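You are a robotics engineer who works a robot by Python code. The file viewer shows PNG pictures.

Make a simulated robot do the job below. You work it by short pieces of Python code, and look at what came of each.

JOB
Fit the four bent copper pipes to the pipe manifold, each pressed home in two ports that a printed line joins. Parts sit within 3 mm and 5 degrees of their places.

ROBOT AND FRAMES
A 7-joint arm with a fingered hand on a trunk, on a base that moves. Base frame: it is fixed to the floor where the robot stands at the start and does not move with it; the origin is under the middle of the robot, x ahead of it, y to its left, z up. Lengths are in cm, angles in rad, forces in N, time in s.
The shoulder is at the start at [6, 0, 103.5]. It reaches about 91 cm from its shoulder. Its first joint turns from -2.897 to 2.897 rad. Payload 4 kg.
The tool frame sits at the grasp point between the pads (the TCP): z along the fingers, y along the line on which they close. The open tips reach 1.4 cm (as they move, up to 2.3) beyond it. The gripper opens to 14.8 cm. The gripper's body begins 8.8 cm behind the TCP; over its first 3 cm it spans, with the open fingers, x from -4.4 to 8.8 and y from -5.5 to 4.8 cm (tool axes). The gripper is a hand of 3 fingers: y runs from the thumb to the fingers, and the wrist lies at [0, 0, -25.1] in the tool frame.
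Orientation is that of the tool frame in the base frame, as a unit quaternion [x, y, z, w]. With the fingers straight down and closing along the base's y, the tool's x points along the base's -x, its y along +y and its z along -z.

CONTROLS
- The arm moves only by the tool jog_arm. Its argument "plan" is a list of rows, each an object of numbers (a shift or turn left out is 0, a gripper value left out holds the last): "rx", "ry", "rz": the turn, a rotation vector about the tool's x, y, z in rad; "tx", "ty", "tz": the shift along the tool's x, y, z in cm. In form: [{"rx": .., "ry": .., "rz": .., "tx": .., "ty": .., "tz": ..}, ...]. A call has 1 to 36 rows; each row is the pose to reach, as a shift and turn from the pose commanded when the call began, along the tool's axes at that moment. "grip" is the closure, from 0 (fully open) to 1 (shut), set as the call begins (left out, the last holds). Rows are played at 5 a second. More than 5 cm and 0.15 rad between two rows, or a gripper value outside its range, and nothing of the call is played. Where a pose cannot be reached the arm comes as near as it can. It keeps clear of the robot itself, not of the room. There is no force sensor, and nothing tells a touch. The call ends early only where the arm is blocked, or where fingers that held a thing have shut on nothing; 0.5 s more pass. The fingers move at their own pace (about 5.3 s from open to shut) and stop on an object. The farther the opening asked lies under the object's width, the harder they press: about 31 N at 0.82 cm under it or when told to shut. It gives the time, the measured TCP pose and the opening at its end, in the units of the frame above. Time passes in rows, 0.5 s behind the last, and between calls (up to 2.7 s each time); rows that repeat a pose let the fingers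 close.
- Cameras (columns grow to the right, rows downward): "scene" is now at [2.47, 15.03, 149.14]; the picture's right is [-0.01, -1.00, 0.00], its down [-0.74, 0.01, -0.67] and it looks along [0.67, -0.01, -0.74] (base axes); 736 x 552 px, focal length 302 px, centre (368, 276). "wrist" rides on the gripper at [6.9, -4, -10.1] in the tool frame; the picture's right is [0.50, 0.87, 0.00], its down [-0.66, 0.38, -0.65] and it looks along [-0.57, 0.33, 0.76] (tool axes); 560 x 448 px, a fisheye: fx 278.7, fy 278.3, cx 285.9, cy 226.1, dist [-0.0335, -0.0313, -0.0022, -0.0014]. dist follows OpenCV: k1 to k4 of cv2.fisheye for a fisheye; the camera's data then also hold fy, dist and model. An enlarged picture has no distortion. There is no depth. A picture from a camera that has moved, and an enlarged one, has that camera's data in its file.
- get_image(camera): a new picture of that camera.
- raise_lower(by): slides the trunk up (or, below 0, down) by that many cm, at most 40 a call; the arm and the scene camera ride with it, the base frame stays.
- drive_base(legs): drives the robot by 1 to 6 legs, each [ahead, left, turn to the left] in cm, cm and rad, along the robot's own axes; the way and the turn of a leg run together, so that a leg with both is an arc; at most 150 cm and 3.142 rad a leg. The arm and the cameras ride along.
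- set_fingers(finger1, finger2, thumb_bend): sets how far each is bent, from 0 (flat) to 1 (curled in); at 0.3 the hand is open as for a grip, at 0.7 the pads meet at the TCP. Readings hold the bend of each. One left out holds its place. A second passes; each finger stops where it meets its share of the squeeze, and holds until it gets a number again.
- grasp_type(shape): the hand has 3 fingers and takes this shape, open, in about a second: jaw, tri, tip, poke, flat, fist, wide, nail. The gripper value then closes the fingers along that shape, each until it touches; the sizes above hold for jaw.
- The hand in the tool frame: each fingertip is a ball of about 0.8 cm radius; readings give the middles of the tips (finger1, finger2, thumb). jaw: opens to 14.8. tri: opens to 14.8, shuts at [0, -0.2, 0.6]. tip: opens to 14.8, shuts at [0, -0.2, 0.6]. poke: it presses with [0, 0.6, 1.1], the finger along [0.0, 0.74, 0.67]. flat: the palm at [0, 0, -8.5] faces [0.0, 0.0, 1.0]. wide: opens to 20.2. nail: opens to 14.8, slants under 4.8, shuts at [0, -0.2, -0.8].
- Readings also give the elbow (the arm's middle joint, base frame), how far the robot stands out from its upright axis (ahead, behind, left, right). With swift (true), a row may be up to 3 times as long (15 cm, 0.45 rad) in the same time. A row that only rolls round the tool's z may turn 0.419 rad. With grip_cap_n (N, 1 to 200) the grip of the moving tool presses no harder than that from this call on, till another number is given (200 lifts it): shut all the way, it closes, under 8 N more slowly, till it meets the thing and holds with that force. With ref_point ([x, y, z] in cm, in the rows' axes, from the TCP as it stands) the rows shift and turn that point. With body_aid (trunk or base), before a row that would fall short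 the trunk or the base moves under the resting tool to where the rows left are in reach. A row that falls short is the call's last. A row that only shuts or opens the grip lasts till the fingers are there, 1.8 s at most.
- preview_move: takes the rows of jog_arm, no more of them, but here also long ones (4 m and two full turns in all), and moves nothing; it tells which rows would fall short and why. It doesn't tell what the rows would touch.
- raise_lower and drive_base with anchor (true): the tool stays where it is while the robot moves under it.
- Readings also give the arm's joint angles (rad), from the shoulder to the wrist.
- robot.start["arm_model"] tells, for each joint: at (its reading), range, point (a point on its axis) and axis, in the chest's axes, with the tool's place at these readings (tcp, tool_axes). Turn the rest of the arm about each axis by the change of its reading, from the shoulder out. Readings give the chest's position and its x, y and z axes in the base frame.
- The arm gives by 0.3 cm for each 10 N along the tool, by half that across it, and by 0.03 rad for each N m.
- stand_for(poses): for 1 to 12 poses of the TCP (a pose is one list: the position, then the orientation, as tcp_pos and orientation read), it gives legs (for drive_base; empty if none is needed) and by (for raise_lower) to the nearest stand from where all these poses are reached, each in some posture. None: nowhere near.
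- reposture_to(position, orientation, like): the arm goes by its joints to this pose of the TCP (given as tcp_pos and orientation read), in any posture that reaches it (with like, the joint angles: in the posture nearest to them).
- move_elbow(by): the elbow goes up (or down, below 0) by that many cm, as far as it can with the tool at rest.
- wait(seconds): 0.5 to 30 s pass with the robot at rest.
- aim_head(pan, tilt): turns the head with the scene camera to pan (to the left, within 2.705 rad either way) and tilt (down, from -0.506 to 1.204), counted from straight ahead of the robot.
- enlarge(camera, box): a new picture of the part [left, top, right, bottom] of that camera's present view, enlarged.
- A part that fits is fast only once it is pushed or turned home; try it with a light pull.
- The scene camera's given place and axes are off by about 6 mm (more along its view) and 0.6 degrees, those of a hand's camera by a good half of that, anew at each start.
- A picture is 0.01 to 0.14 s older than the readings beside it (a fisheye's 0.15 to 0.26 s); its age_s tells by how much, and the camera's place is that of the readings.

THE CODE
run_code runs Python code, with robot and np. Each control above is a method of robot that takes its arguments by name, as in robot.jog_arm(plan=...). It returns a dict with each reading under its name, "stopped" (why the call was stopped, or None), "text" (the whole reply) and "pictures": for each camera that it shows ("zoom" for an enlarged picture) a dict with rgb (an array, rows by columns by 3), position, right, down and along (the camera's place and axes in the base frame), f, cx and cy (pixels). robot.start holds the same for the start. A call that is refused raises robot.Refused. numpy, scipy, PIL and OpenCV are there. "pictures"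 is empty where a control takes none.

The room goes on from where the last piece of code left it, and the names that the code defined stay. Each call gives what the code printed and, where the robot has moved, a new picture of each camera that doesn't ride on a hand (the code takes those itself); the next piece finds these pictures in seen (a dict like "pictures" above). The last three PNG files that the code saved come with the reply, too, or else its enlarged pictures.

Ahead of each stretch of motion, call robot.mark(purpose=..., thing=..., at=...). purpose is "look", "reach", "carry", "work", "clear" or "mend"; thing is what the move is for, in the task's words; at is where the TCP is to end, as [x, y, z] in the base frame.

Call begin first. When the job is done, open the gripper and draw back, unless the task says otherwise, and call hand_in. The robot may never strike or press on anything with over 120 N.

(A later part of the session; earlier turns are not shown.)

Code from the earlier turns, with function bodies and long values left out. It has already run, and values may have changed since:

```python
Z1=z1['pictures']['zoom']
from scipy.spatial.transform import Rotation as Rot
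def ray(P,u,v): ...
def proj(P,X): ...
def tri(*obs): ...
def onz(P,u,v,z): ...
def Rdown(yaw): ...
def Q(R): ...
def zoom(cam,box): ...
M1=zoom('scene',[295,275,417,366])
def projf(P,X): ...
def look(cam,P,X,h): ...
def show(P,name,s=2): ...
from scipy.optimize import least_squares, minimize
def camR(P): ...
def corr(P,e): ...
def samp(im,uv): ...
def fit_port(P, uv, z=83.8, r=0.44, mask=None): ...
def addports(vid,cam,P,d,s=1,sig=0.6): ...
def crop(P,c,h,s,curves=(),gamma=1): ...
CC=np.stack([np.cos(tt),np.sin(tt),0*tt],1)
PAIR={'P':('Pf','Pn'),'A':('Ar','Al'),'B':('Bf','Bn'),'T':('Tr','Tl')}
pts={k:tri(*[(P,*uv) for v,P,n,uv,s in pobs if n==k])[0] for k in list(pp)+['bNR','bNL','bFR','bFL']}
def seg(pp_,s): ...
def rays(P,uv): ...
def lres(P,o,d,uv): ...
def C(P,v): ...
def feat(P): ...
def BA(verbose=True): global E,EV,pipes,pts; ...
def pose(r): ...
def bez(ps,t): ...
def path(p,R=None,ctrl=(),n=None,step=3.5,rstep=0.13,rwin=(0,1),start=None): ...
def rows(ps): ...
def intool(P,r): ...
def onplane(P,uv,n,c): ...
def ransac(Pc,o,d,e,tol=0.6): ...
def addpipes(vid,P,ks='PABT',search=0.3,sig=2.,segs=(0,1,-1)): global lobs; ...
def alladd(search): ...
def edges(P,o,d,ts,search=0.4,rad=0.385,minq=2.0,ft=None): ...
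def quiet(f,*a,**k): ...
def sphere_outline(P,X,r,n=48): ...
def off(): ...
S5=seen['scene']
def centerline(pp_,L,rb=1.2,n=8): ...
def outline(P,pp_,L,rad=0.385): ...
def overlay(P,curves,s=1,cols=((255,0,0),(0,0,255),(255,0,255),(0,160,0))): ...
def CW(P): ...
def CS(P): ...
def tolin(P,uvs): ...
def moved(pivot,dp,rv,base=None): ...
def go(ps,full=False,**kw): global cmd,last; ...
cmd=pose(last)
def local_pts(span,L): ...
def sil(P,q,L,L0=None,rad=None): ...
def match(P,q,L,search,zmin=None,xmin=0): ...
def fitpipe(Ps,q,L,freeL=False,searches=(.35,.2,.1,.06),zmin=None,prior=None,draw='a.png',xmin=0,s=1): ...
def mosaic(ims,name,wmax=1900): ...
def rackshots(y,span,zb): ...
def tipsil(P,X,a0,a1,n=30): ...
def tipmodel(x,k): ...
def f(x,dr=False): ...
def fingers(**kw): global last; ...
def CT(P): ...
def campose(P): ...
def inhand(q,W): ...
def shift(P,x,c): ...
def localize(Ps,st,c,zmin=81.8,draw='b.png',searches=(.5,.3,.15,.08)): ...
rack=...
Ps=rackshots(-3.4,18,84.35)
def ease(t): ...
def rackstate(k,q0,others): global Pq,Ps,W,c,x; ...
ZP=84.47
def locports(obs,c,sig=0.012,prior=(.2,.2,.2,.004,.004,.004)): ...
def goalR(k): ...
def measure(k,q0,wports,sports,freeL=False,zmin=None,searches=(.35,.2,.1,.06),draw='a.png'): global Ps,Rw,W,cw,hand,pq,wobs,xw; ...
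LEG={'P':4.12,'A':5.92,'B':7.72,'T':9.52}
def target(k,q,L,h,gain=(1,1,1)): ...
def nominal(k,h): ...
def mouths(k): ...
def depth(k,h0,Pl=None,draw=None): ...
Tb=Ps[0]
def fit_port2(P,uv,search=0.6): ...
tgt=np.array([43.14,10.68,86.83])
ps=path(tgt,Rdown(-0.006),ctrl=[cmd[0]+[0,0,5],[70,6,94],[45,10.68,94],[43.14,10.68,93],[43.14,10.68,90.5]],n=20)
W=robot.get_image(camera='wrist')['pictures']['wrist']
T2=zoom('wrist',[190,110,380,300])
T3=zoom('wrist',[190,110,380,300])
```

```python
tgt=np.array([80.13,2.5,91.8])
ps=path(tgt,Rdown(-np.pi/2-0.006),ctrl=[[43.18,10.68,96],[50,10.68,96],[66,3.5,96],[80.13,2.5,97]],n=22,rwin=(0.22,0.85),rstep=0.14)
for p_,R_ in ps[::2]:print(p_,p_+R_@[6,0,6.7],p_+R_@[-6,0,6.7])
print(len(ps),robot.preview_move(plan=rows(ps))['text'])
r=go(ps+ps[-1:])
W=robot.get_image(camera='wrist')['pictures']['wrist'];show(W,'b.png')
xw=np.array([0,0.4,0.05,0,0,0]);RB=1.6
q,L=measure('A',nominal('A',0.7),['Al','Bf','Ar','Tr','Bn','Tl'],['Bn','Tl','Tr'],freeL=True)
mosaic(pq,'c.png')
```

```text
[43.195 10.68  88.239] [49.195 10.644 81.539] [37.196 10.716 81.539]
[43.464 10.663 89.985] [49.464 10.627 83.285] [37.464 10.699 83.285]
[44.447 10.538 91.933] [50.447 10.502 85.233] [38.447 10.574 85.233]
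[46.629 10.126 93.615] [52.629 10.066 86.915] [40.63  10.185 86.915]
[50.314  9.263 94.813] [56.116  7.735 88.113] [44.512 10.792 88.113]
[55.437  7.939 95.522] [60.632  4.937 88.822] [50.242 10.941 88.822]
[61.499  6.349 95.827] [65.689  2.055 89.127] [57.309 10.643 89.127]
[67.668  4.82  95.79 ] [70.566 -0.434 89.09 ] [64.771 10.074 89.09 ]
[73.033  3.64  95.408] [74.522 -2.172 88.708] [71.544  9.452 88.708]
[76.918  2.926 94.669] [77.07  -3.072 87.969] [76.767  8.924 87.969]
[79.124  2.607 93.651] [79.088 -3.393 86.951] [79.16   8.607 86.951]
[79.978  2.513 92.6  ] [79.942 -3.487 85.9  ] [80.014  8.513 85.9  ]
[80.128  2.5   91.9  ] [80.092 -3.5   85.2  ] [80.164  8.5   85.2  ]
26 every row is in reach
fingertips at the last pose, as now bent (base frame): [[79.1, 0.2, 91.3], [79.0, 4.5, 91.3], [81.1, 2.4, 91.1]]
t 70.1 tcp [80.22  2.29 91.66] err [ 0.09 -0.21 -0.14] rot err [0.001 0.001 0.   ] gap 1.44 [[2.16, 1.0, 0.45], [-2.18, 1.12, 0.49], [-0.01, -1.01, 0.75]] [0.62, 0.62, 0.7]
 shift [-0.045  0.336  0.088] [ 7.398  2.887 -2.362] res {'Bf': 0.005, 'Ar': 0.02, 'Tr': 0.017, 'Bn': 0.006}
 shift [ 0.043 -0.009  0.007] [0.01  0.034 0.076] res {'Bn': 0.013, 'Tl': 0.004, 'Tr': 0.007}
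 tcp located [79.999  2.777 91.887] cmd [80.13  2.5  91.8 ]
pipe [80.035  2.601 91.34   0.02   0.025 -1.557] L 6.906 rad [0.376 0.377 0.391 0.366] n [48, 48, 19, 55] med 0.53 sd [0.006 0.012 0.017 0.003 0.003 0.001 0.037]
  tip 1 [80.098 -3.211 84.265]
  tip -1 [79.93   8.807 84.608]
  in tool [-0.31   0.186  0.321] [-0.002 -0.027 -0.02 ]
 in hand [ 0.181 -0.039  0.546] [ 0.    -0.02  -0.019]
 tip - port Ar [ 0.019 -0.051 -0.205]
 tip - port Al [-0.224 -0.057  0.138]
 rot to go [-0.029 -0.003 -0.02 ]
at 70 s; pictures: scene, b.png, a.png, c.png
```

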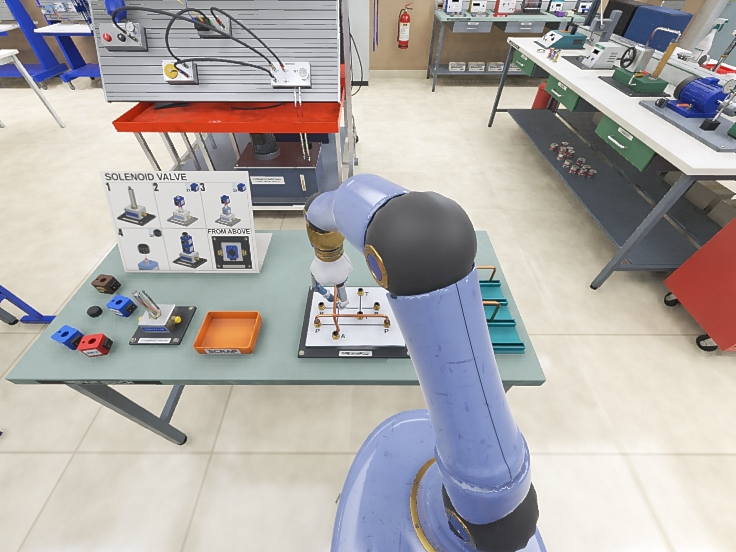

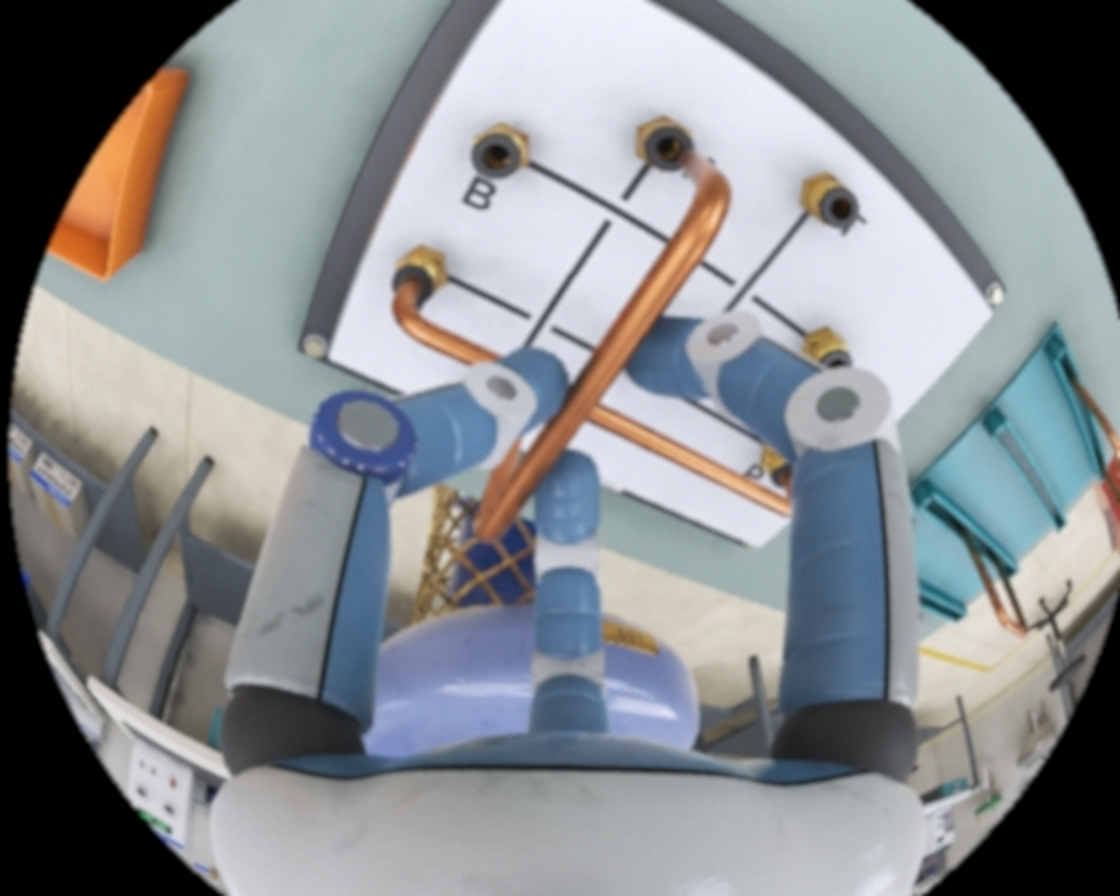

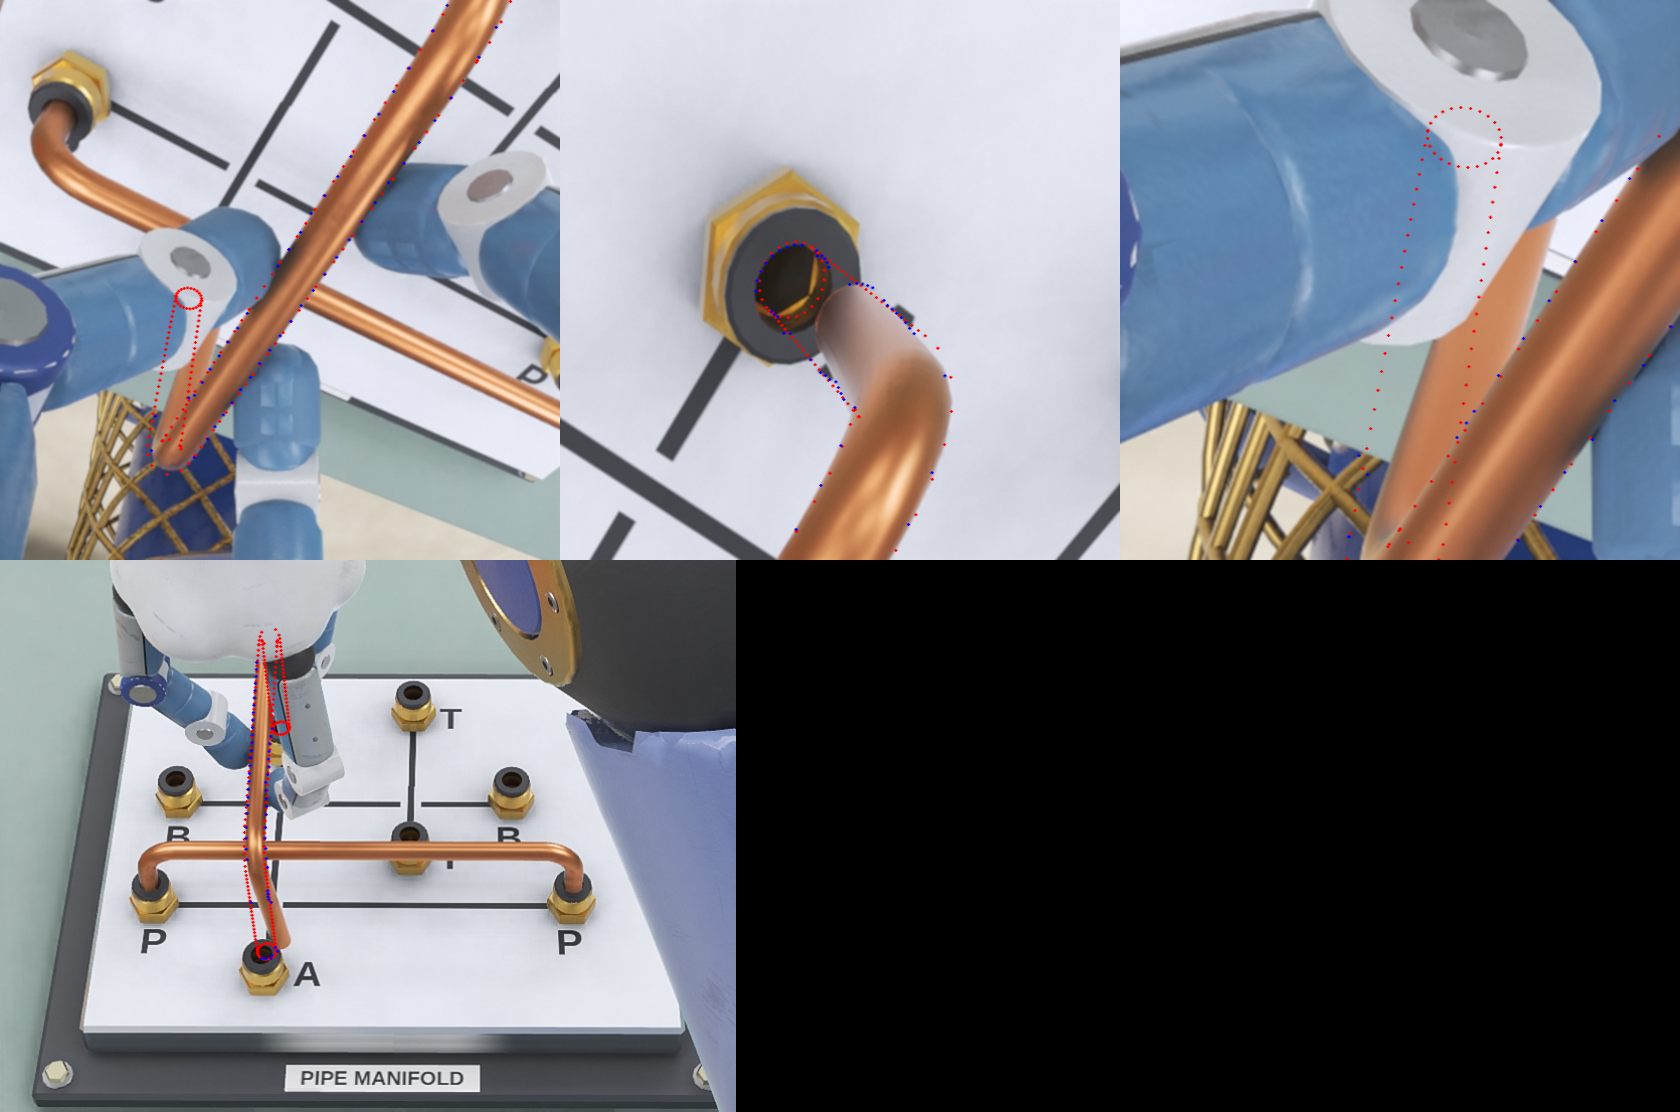

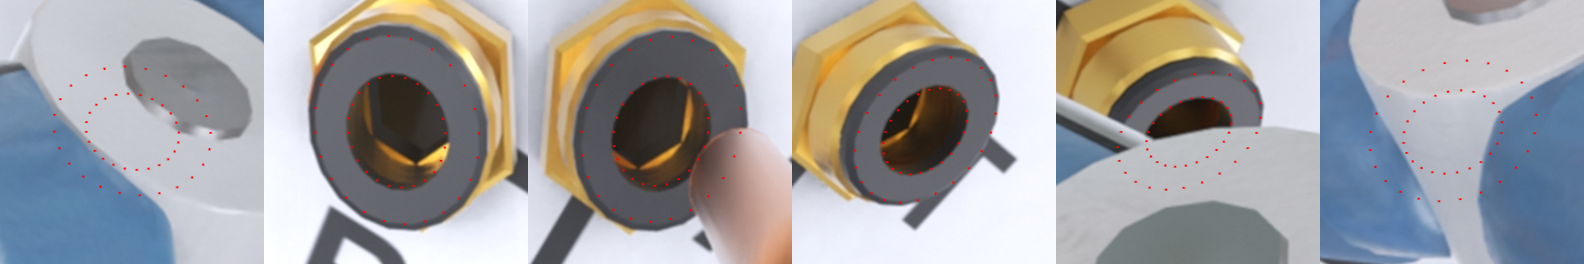

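```python
def tweak(q,dp=(0,0,0),rv=(0,0,0)):
    return np.r_[q[:3]+dp,(Rot.from_rotvec(rv)*Rot.from_rotvec(q[3:6])).as_rotvec(),q[6]]
q,L=measure('A',tweak(nominal('A',0.8),(-.05,-.15,0),(0,0.12,0.015)),['Bf','Ar','Tr','Bn','Pf'],['Bn','Bf','Tr'],freeL=False)
mosaic(pq,'c.png')
q2,L2=fitpipe(Ps,q,L,freeL=True,searches=(.1,.06),draw=None)
```

```text
shift [-0.056  0.33   0.073] [ 7.63   3.129 -1.844] res {'Bf': 0.014, 'Ar': 0.016, 'Tr': 0.009, 'Bn': 0.018, 'Pf': 0.017}
 shift [ 0.043 -0.009  0.008] [0.018 0.045 0.09 ] res {'Bn': 0.012, 'Bf': 0.003, 'Tr': 0.007}
 tcp located [79.987  2.771 91.872] cmd [80.13  2.5  91.8 ]
pipe [80.032  2.718 91.36  -0.081  0.088 -1.548] L 5.920 rad [0.374 0.4   0.387 0.377] n [67, 57, 38, 92] med 0.36 sd [0.005 0.01  0.015 0.002 0.002 0.001 0.   ]
  tip 1 [79.516 -3.274 85.443]
  tip -1 [79.268  8.747 85.507]
  in tool [-0.427  0.19   0.301] [-0.107 -0.002 -0.026]
 in hand [ 0.058 -0.046  0.511] [-0.105  0.005 -0.024]
 tip - port Ar [-0.563 -0.114  0.972]
 tip - port Al [-0.885 -0.117  1.037]
 rot to go [-0.005 -0.108 -0.027]
pipe [80.031  2.714 91.359 -0.081  0.091 -1.55 ] L 6.110 rad [0.374 0.4   0.387 0.378] n [69, 58, 38, 99] med 0.45 sd [0.005 0.01  0.015 0.002 0.003 0.001 0.031]
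  tip 1 [79.478 -3.262 85.24 ]
  tip -1 [79.248  8.759 85.332]
  in tool [-0.423  0.191  0.302] [-0.108 -0.005 -0.025]
at 70 s; pictures: a.png, c.png
```

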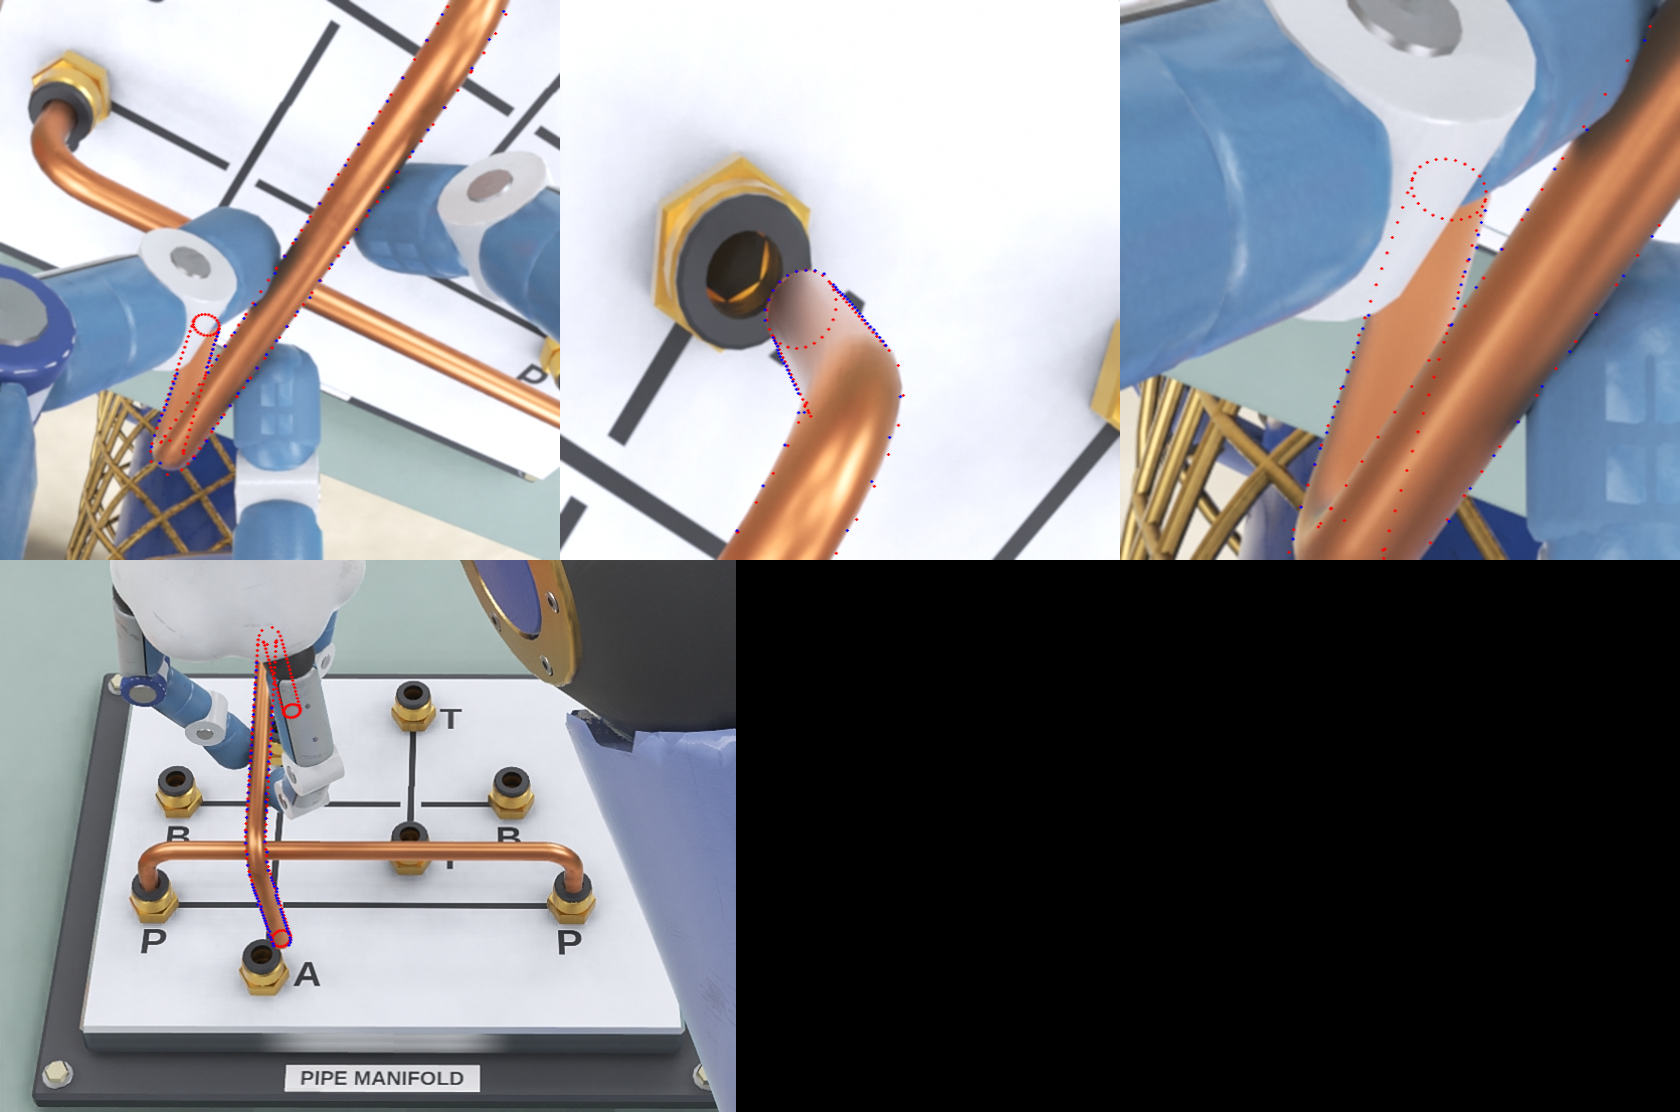

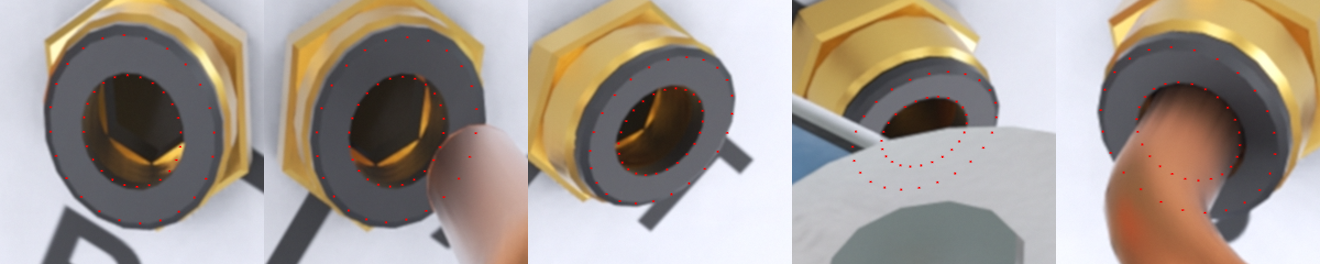

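```python
p1,Rr=target('A',q,5.98,0.25);print(p1)
ps=path(p1,Rr,n=5);r=go(ps+ps[-1:])
q,L=measure('A',nominal('A',0.3),['Bf','Ar','Tr','Bn','Pf'],['Bn','Bf','Tr'])
q2,L2=fitpipe(Ps,q,L,freeL=True,searches=(.1,.06),draw=None)
mouths('A')
```

```text
[80.161  2.638 91.132]
t 71.6 tcp [80.13  2.61 91.04] err [-0.031 -0.028 -0.092] rot err [-0.003  0.005  0.002] gap 1.44 [[2.16, 1.0, 0.45], [-2.18, 1.12, 0.49], [-0.01, -1.01, 0.75]] [0.62, 0.62, 0.7]
 shift [-0.235  0.28   0.291] [34.342 -9.967 -3.617] res {'Bf': 0.018, 'Ar': 0.037, 'Tr': 0.008, 'Pf': 0.005}
 shift [ 0.042 -0.008  0.009] [0.018 0.049 0.1  ] res {'Bn': 0.012, 'Bf': 0.003, 'Tr': 0.007}
 tcp located [79.861  2.703 91.377] cmd [80.161  2.638 91.132]
pipe [79.997  2.651 91.014  0.013  0.02  -1.577] L 5.920 rad [0.366 0.4   0.382 0.389] n [68, 55, 38, 80] med 0.36 sd [0.005 0.011 0.021 0.002 0.003 0.001 0.   ]
  tip 1 [79.933 -3.232 84.966]
  tip -1 [80.01   8.789 85.225]
  in tool [-0.037  0.136  0.012] [-0.108 -0.028 -0.024]
 in hand [ 0.058 -0.096  0.375] [-0.119  0.007 -0.027]
 tip - port Ar [-0.146 -0.072  0.495]
 tip - port Al [-0.144 -0.075  0.755]
 rot to go [-0.022 -0.004  0.   ]
pipe [79.999  2.648 91.027  0.013  0.027 -1.579] L 6.287 rad [0.366 0.404 0.381 0.39 ] n [67, 56, 38, 85] med 0.37 sd [0.005 0.011 0.024 0.002 0.003 0.001 0.043]
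  tip 1 [79.891 -3.202 84.589]
  tip -1 [79.993  8.818 84.895]
  in tool [-0.033  0.132 -0.   ] [-0.113 -0.032 -0.021]
at 72 s; pictures: scene, a.png, b.png
```

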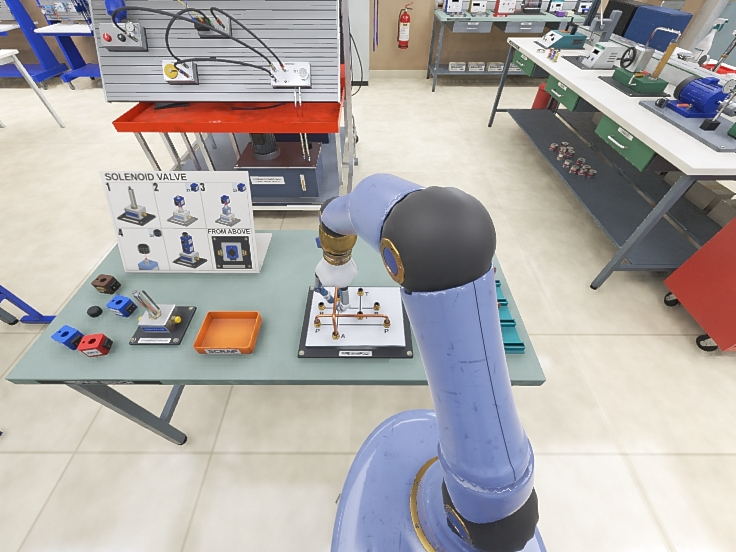

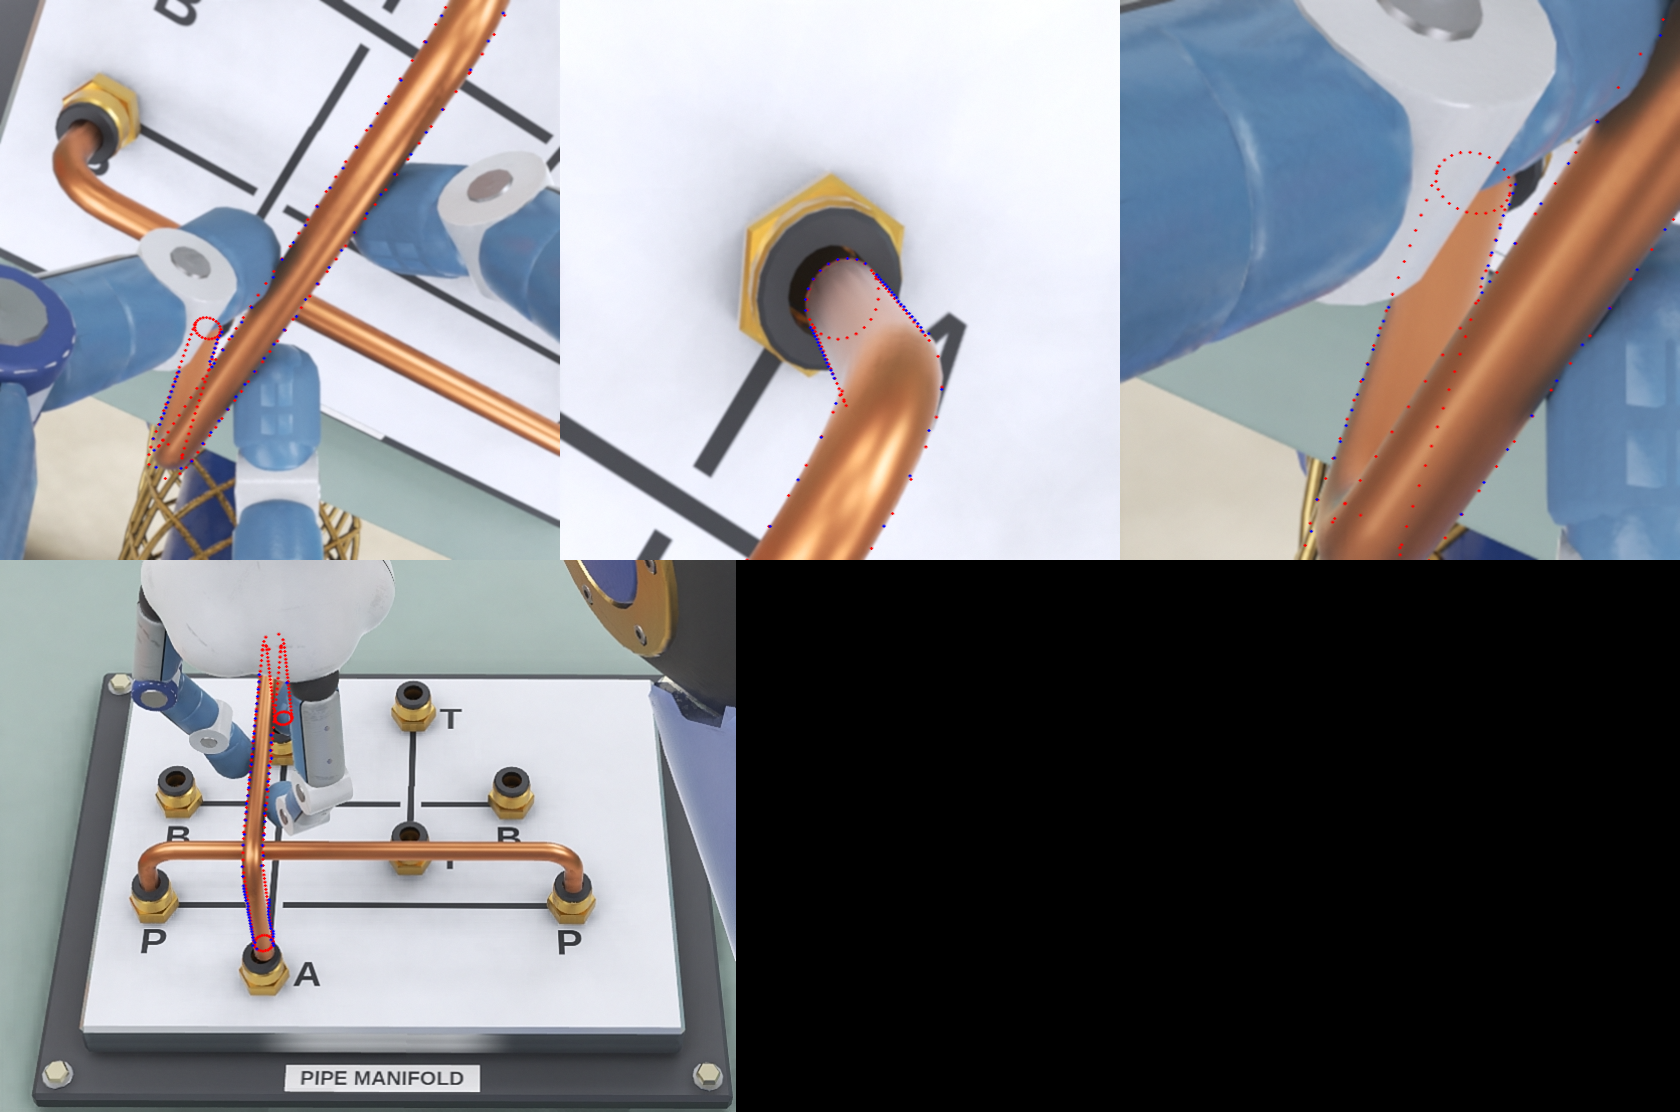

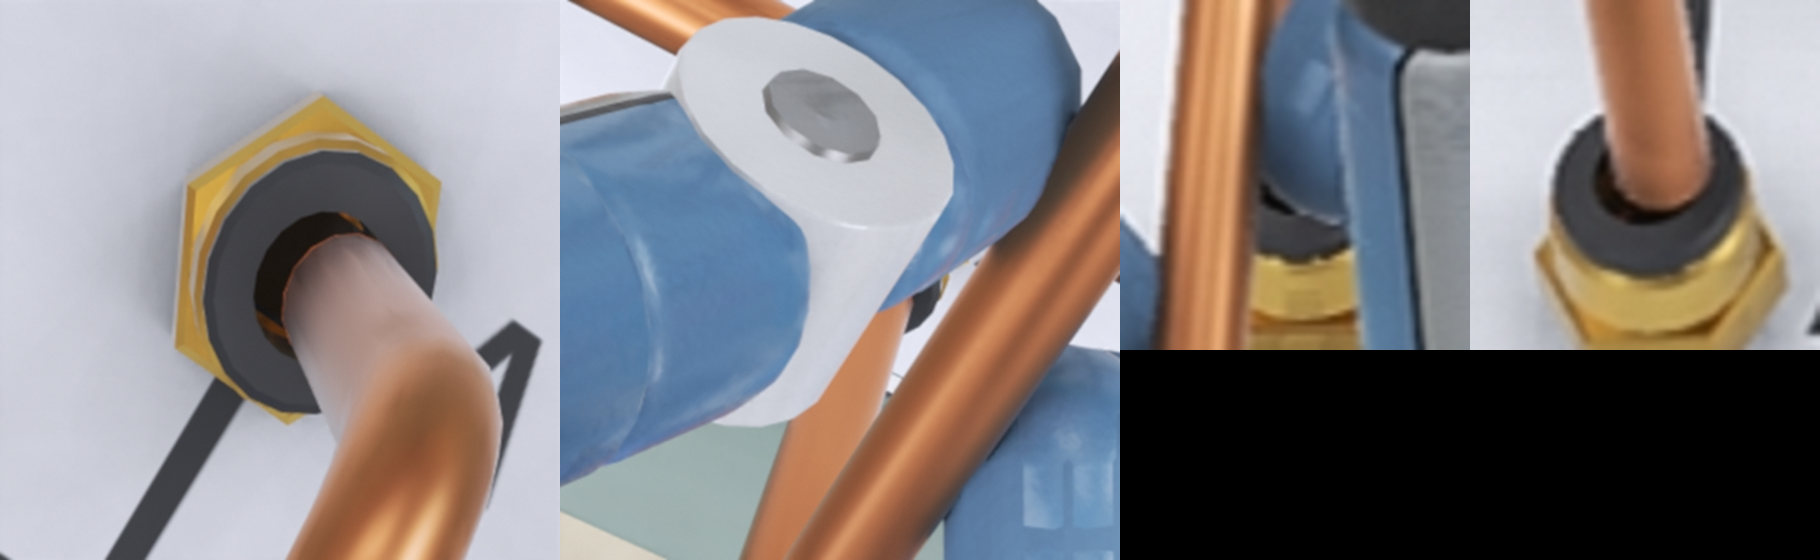

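```python
ZB=82.79
def linepts(P,search=0.3):
    im=P['rgb'].astype(float);H_,W_=im.shape[:2];out=[]
    for k,(a,b) in PAIR.items():
        A=np.r_[pts[a][:2],ZB];B=np.r_[pts[b][:2],ZB];Ln=np.linalg.norm(B-A);d=(B-A)/Ln;n=np.cross([0,0,1],d)
        ss=np.arange(-search-.3,search+.3,0.005)
        for t in np.arange(1.2,Ln-1.2,0.4):
            X=A+d*t
            if (X-P['position'])@P['along']<2:continue
            uv=proj(P,X+np.outer(ss,n))
            if uv.min()<2 or uv[:,0].max()>W_-2 or uv[:,1].max()>H_-2:continue
            pr=samp(im,uv);g=pr.mean(1)
            if min(g[0],g[-1])<150 or abs(g[0]-g[-1])>25 or np.ptp(pr,axis=1).max()>35 or g.min()>125:continue
            dk=g<(g.min()+(g[0]+g[-1])/2)/2;i=np.where(dk)[0]
            if len(i)!=i[-1]-i[0]+1 or not 0.17<len(i)*.005<0.3:continue
            out.append((A,d,proj(P,X+n*ss[i].mean())))
    return out
def locall(obs,lob,c,x0,prior=(.4,.4,.4,.006,.006,.008)):
    def f(x):
        r=[x/prior]
        for P,k,uv,sg in obs:
            o,d=ray(shift(P,x,c),*uv);r.append(np.cross(pts[k]-o,d)/sg)
        for P,l in lob:
            Pn=shift(P,x,c)
            if not l:continue
            A=np.array([a for a,_,_ in l]);D=np.array([d for _,d,_ in l]);V=rays(Pn,np.array([u for _,_,u in l]))
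            N=np.cross(D,V);N/=np.linalg.norm(N,axis=1)[:,None];r.append(((A-Pn['position'])*N).sum(1)/0.025)
        return np.concatenate(r)
    res=least_squares(f,x0,x_scale=[1,1,1,.05,.05,.05],loss='soft_l1');n=6+3*len(obs)
    print(' shift',res.x[:3],res.x[3:]*1000,'res',{o[1]:round(float(v*o[3]),3) for o,v in zip(obs,np.linalg.norm(res.fun[6:n].reshape(-1,3),axis=1))},'lines',len(res.fun)-n,round(float(np.std(res.fun[n:])*.025),4))
    return res.x
def measure(k,q0,wports,sports,freeL=False,zmin=None,searches=(.35,.2,.1,.06),draw='a.png'):
    global W,Ps,cw,xw,Rw,pq,wobs,hand,lob
    W=robot.get_image(camera='wrist')['pictures']['wrist'];cw,Rw=campose(W)
    obs=[];pq=[];x0=np.array([-.05,.4,.08])
    for n in wports:
        P=CW(look('wrist',W,pts[n]-x0,32));uv,s=fit_port2(P,proj(P,pts[n]-x0))
        if s>0.35:obs.append((P,n,uv,0.012 if s>0.8 else 0.025))
        X=onz(P,*uv,ZP);pq.append(crop(P,uv,120,1.1,[proj(P,X+CC*.43),proj(P,X+CC*.725)]))
    xw=quiet(locports,[o[:3] for o in obs],cw,sig=0.03,prior=(.4,.4,.4,.004,.004,.006));wobs=obs
    wide=[CW(zoom('wrist',b)) for b in ([190,110,380,300],[200,20,330,150],[300,30,440,180])]
    lob=[(P,linepts(shift(P,xw,cw),0.15)) for P in wide]
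    xw=locall(obs,lob,cw,xw)
    mid=(pts[PAIR[k][0]]+pts[PAIR[k][1]])/2
    H=CS(look('scene',S5,[76,3,86],61))
    obs=[(H,n,fit_port(H,proj(H,pts[n]),ZP)[0]) for n in sports]
    xs=locports(obs,mid,sig=0.015,prior=(.05,.05,.05,.0005,.0005,.0005));H=shift(H,xs,mid)
    q0=np.array(q0,float);e1,d1=seg(q0,1);e2,d2=seg(q0,-1);L=LEG[k]
    Ps=[shift(P,xw,cw) for P in (wide[0],CW(look('wrist',W,e1+d1*(L*.55)-xw[:3],42)),CW(look('wrist',W,e2+d2*(L*.45)-xw[:3],44)))]+[H]
    print(' tcp located',cw+xw[:3],'cmd',cmd[0])
    q,L=fitpipe(Ps,q0,L,freeL=freeL,zmin=zmin,searches=searches,draw=draw)
    Rt=Rot.from_rotvec(xw[3:]).as_matrix()@Rw;hand=(cw+xw[:3],Rt)
    report(k,q,L)
    return q,L
def report(k,q,L):
    Rt=hand[1]
    print(' in hand',Rt.T@(q[:3]-hand[0]),Rot.from_matrix(Rt.T@Rot.from_rotvec(q[3:6]).as_matrix()@np.diag([1,-1,-1])).as_rotvec())
    for s_,n in zip((1,-1),PAIR[k]):o,d=seg(q,s_);print(' tip - port',n,o+d*L-pts[n])
    print(' rot to go',Rot.from_matrix(goalR(k)@Rot.from_rotvec(q[3:6]).as_matrix().T).as_rotvec())
q,L=measure('A',tweak(nominal('A',0.22),(-.14,0,0)),['Bf','Ar','Tr','Bn','Pf'],['Bn','Bf','Tr'],searches=(.15,.1,.06))
q2,L2=fitpipe(Ps,q,L,freeL=True,searches=(.1,.06),draw=None);report('A',q2,L2)
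mosaic(pq+[overlay(P,[np.array([u for _,_,u in l]).reshape(-1,2)]) for P,l in lob],'c.png')
```

```text
shift [-0.007  0.318  0.49 ] [10.66   3.915  0.68 ] res {'Bf': 0.176, 'Ar': 0.184, 'Tr': 0.181, 'Pf': 0.139} lines 117 0.0078
 shift [ 0.042 -0.008  0.009] [0.019 0.047 0.096] res {'Bn': 0.013, 'Bf': 0.003, 'Tr': 0.007}
 tcp located [80.089  2.741 91.576] cmd [80.161  2.638 91.132]
pipe [80.073  2.721 90.599 -0.008  0.004 -1.575] L 5.920 rad [0.39  0.418 0.402 0.373] n [53, 57, 23, 87] med 0.27 sd [0.004 0.011 0.016 0.002 0.002 0.001 0.   ]
  tip 1 [80.002 -3.303 84.692]
  tip -1 [80.055  8.721 84.667]
  in tool [-0.112  0.105  0.431] [-0.111 -0.005 -0.027]
 in hand [0.026 0.113 0.97 ] [-0.108  0.007 -0.025]
 tip - port Ar [-0.077 -0.143  0.222]
 tip - port Al [-0.099 -0.142  0.197]
 rot to go [ 0.002 -0.008 -0.002]
pipe [80.076  2.722 90.607 -0.009  0.009 -1.578] L 6.277 rad [0.393 0.421 0.402 0.37 ] n [58, 60, 24, 102] med 0.39 sd [0.003 0.011 0.016 0.002 0.002 0.001 0.027]
  tip 1 [79.961 -3.286 84.327]
  tip -1 [80.047  8.737 84.333]
  in tool [-0.113  0.102  0.424] [-0.115 -0.007 -0.024]
 in hand [0.025 0.11  0.963] [-0.112  0.004 -0.022]
 tip - port Ar [-0.118 -0.126 -0.143]
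 tip - port Al [-0.106 -0.126 -0.137]
 rot to go [-0.001 -0.011  0.001]
at 72 s; pictures: a.png, c.png
```

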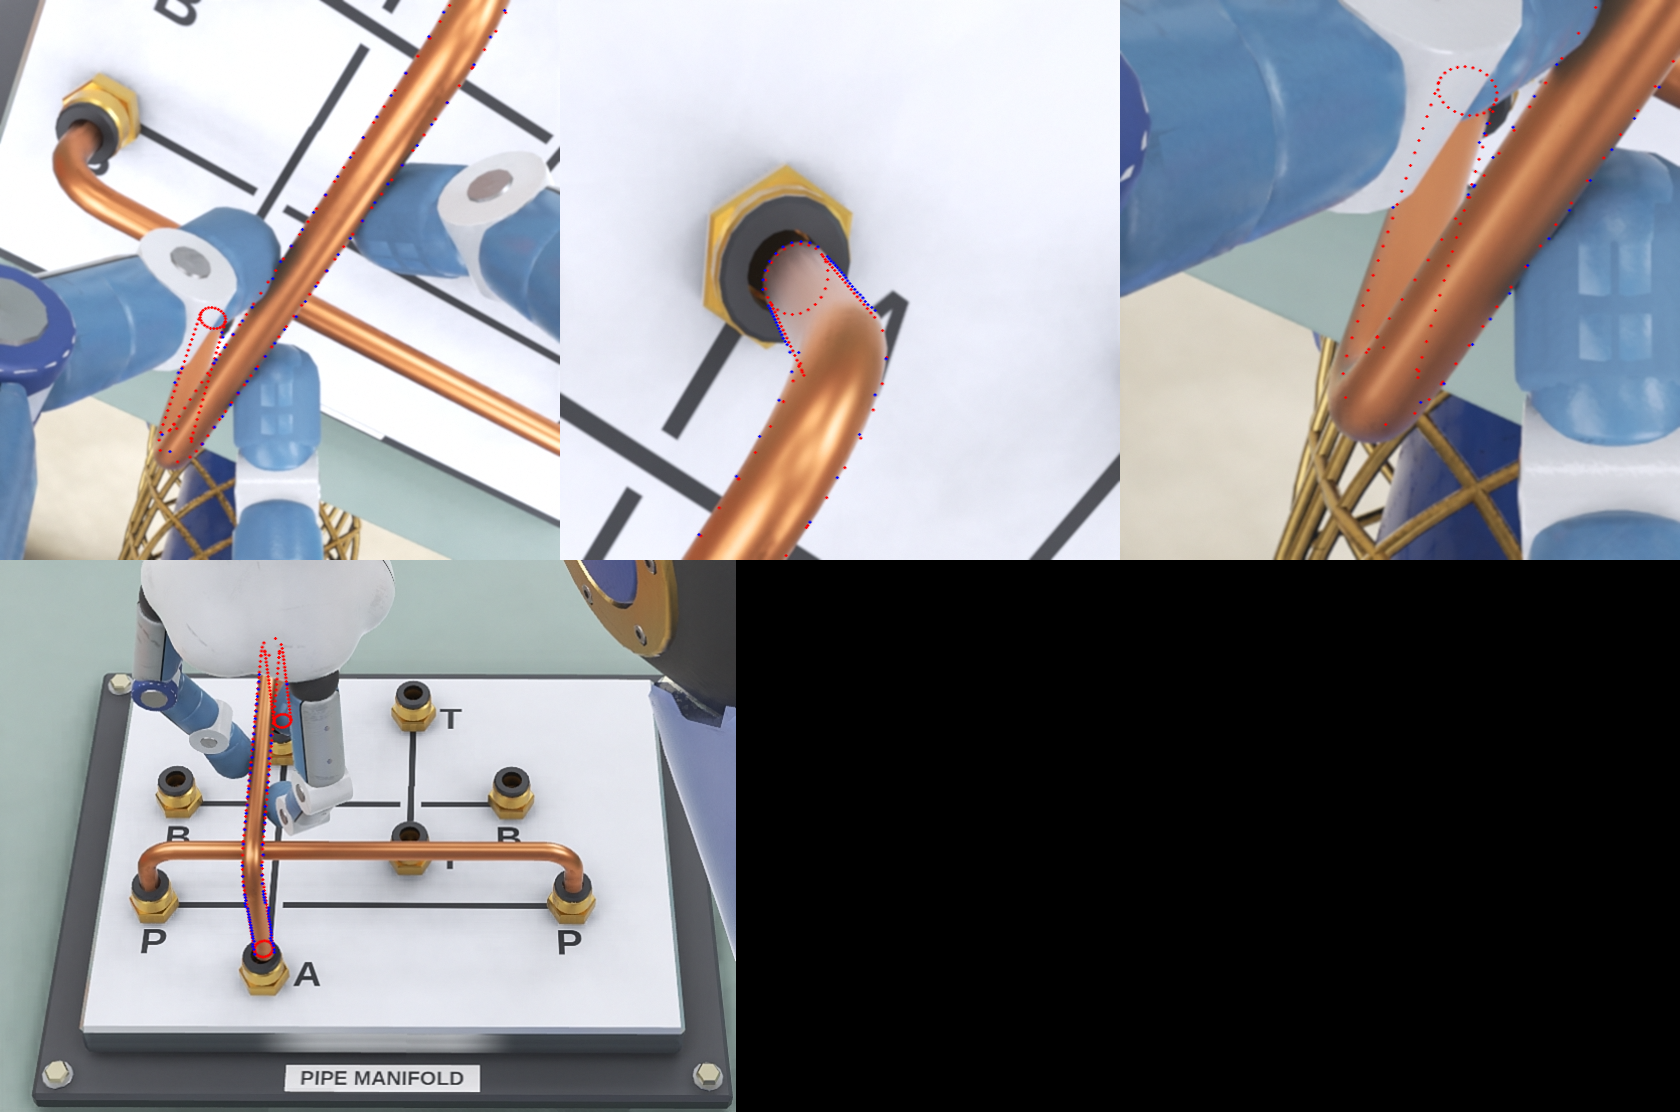

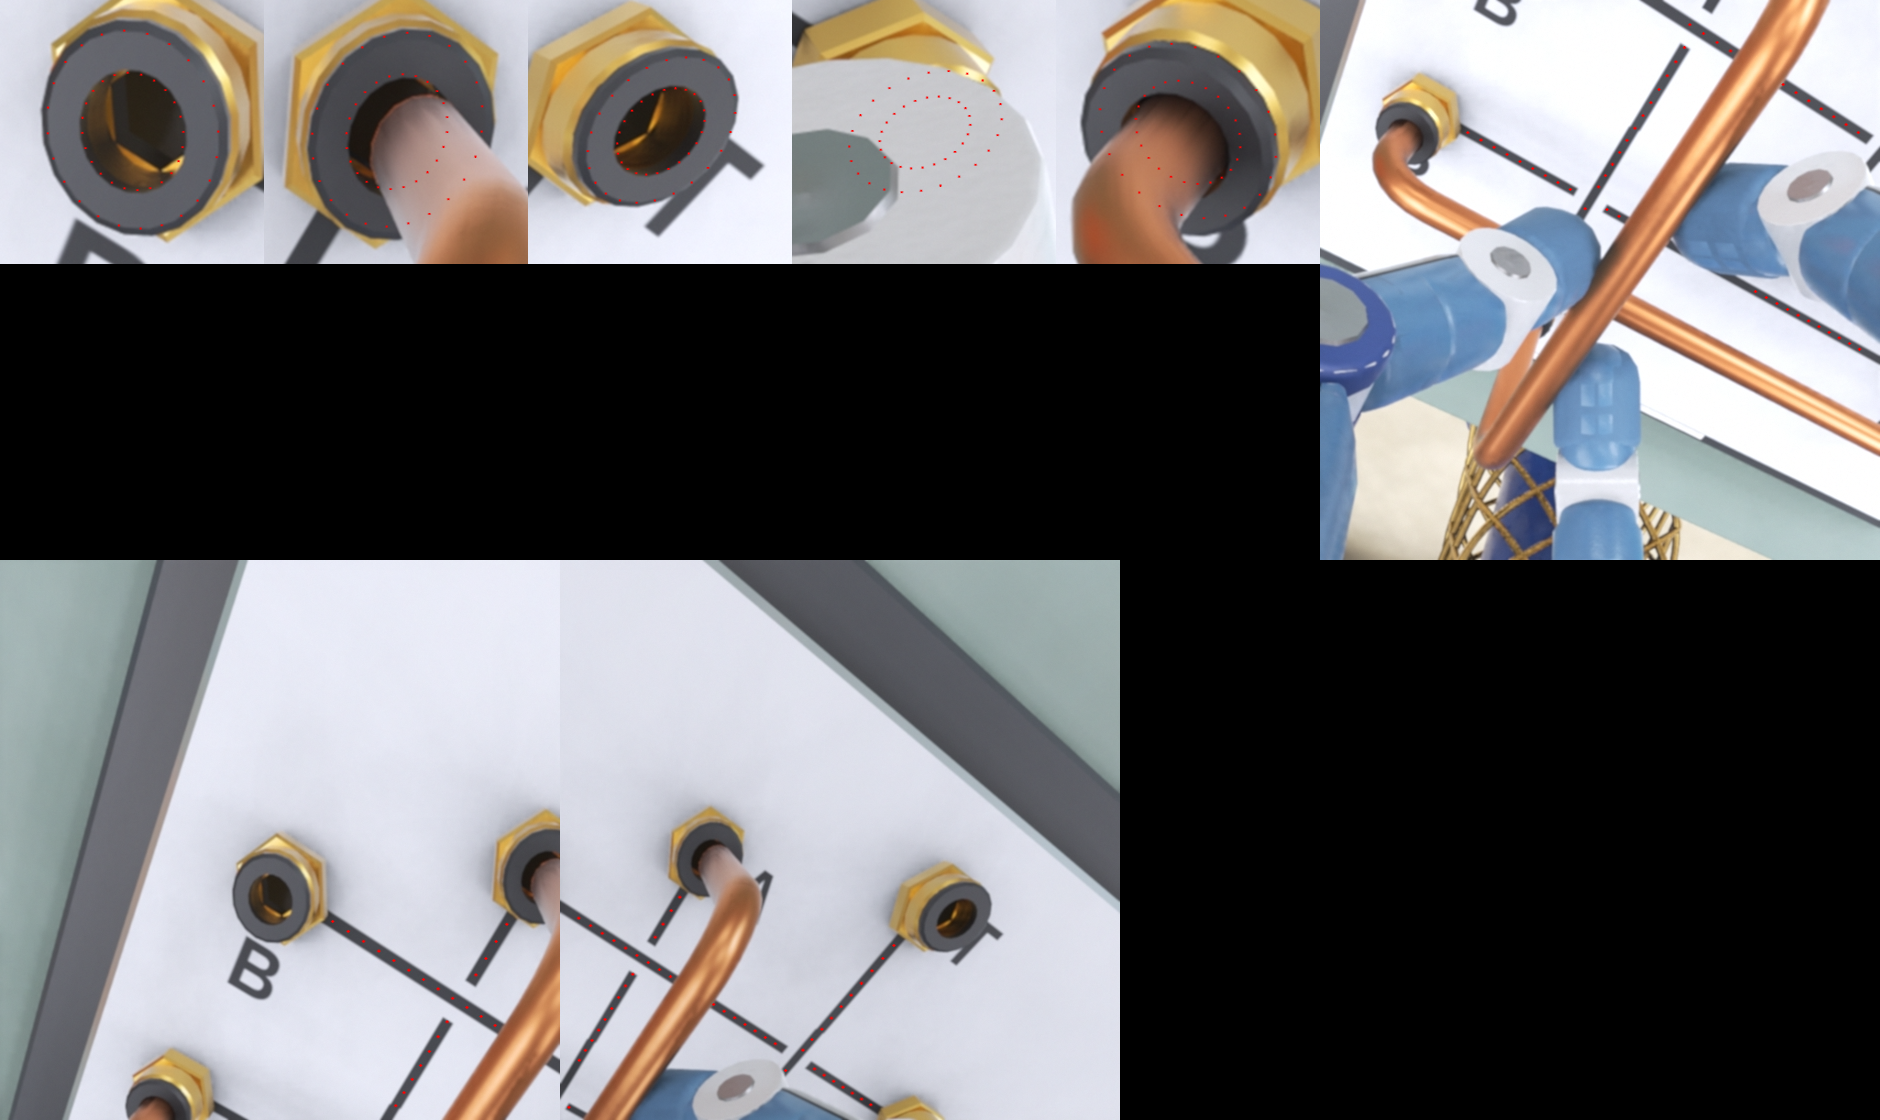

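```python
Mc=C(M1,'s1');ls=linepts(Mc,0.3);Zc=C(Z1,'s0');ls0=linepts(Zc,0.5);print(len(ls),len(ls0))
def lr(Pn,l,e):
    A=np.array([a for a,_,_ in l])+e;D=np.array([d for _,d,_ in l]);V=rays(Pn,np.array([u for _,_,u in l]))
    N=np.cross(D,V);N/=np.linalg.norm(N,axis=1)[:,None];return ((A-Pn['position'])*N).sum(1)
def f(x):
    r=[x[:6]/(.4,.4,.4,.02,.02,.02)]
    for P,k,uv,sg in wobs:
        o,d=ray(shift(P,x,cw),*uv);r.append(np.cross(pts[k]-o,d)/sg)
    for P,l in lob:r.append(lr(shift(P,x,cw),l,x[6:])/.025)
    r.append(lr(Mc,ls,x[6:])/.04)
    if ls0:r.append(lr(Zc,ls0,x[6:])/.04)
    return np.concatenate(r)
res=least_squares(f,np.r_[xw,0,0,0],loss='soft_l1');print(res.x,res.fun[:18],np.std(res.fun[18:]))
for P,l in [(Mc,ls),(Zc,ls0)]+[(shift(P,res.x,cw),l) for P,l in lob]:
    if not l:continue
    rr_=lr(P,l,res.x[6:]);key=np.array([a[0]+a[1] for a,_,_ in l])
    print({round(k_,1):round(float(rr_[key==k_].mean()),3) for k_ in set(key)})
```

```text
95 87
[-0.055  0.332  0.412  0.012  0.005  0.001 -0.06   0.022 -0.071] [ -0.138   0.83    1.031   0.591   0.273   0.054  -3.524  -8.248  -2.28   -4.838  -3.106   0.557 -10.995   6.414   5.165  -3.324  -1.667  -1.36 ] 1.021331646339656
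{np.float64(90.5): -0.043, np.float64(76.9): -0.012, np.float64(68.9): 0.082, np.float64(84.4): 0.055}
{np.float64(90.5): -0.064, np.float64(76.9): -0.029, np.float64(68.9): 0.033, np.float64(84.4): 0.058}
{np.float64(90.5): -0.004, np.float64(76.9): -0.001, np.float64(84.4): 0.006}
{np.float64(76.9): -0.007, np.float64(84.4): 0.008}
{np.float64(90.5): -0.002, np.float64(76.9): -0.007, np.float64(68.9): 0.011, np.float64(84.4): 0.005}
at 72 s; pictures: none, as the robot has not moved
```

```python
keyof={round(pts[a][0]+pts[a][1],1):i for i,(k,(a,b)) in enumerate(PAIR.items())}
def lr(Pn,l,e):
    A=np.array([a for a,_,_ in l]);D=np.array([d for _,d,_ in l]);V=rays(Pn,np.array([u for _,_,u in l]))
    idx=[keyof[round(a[0]+a[1],1)] for a in A];A=A+np.cross([0,0,1],D)*e[:4][idx][:,None]+[0,0,e[4]]
    N=np.cross(D,V);N/=np.linalg.norm(N,axis=1)[:,None];return ((A-Pn['position'])*N).sum(1)
res=least_squares(f,np.r_[xw,0,0,0,0,0]);print(res.x,res.fun[:18],np.std(res.fun[18:]))
LOFF=dict(zip(PAIR,res.x[6:10]));ZB=82.79+res.x[10]
def linepts(P,search=0.3):
    im=P['rgb'].astype(float);H_,W_=im.shape[:2];out=[]
    for k,(a,b) in PAIR.items():
        A=np.r_[pts[a][:2],ZB];B=np.r_[pts[b][:2],ZB];Ln=np.linalg.norm(B-A);d=(B-A)/Ln;n=np.cross([0,0,1],d);A=A+n*LOFF[k]
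        ss=np.arange(-search-.3,search+.3,0.005)
        for t in np.arange(1.2,Ln-1.2,0.4):
            X=A+d*t
            if (X-P['position'])@P['along']<2:continue
            uv=proj(P,X+np.outer(ss,n))
            if uv.min()<2 or uv[:,0].max()>W_-2 or uv[:,1].max()>H_-2:continue
            pr=samp(im,uv);g=pr.mean(1)
            if min(g[0],g[-1])<150 or abs(g[0]-g[-1])>25 or np.ptp(pr,axis=1).max()>35 or g.min()>125:continue
            dk=g<(g.min()+(g[0]+g[-1])/2)/2;i=np.where(dk)[0]
            if len(i)!=i[-1]-i[0]+1 or not 0.17<len(i)*.005<0.3:continue
            out.append((A,d,proj(P,X+n*ss[i].mean())))
    return out
q,L=measure('A',tweak(nominal('A',0.22),(-.14,0,0)),['Bf','Ar','Tr','Bn'],['Bn','Bf','Tr'],searches=(.15,.1,.06))
q2,L2=fitpipe(Ps,q,L,freeL=True,searches=(.06,.04),draw=None);report('A',q2,L2)
```

```text
[-0.161  0.489  0.107  0.006 -0.001 -0.     0.038  0.078 -0.078 -0.024 -0.087] [-0.402  1.221  0.267  0.303 -0.045 -0.02   0.632 -0.506 -0.039 -0.778 -1.863  0.021 -0.271  0.871  0.079 -4.903  1.785  0.247] 0.254024550541682
 shift [-0.123  0.498  0.071] [5.808 4.485 0.461] res {'Bf': 0.007, 'Ar': 0.061, 'Tr': 0.002} lines 116 0.0057
 shift [ 0.042 -0.009  0.008] [0.02  0.044 0.094] res {'Bn': 0.012, 'Bf': 0.003, 'Tr': 0.008}
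 tcp located [79.973  2.92  91.157] cmd [80.161  2.638 91.132]
pipe [80.054  2.872 90.576 -0.016  0.006 -1.575] L 5.920 rad [0.376 0.406 0.39  0.39 ] n [63, 58, 37, 96] med 0.27 sd [0.004 0.011 0.016 0.002 0.002 0.001 0.   ]
  tip 1 [79.945 -3.178 84.697]
  tip -1 [79.998  8.845 84.617]
  in tool [-0.262  0.131  0.451] [-0.117 -0.    -0.027]
 in hand [ 0.046 -0.024  0.586] [-0.114  0.006 -0.025]
 tip - port Ar [-0.134 -0.018  0.227]
 tip - port Al [-0.156 -0.018  0.147]
 rot to go [ 0.007 -0.014 -0.002]
pipe [80.066  2.861 90.635 -0.016  0.01  -1.576] L 6.070 rad [0.373 0.404 0.386 0.378] n [64, 57, 37, 100] med 0.27 sd [0.004 0.01  0.016 0.002 0.002 0.001 0.031]
  tip 1 [79.939 -3.174 84.589]
  tip -1 [79.997  8.85  84.543]
  in tool [-0.251  0.114  0.394] [-0.119 -0.003 -0.026]
 in hand [ 0.057 -0.041  0.528] [-0.116  0.004 -0.025]
 tip - port Ar [-0.14  -0.013  0.119]
 tip - port Al [-0.156 -0.013  0.073]
 rot to go [ 0.004 -0.016 -0.001]
at 72 s; pictures: a.png
```

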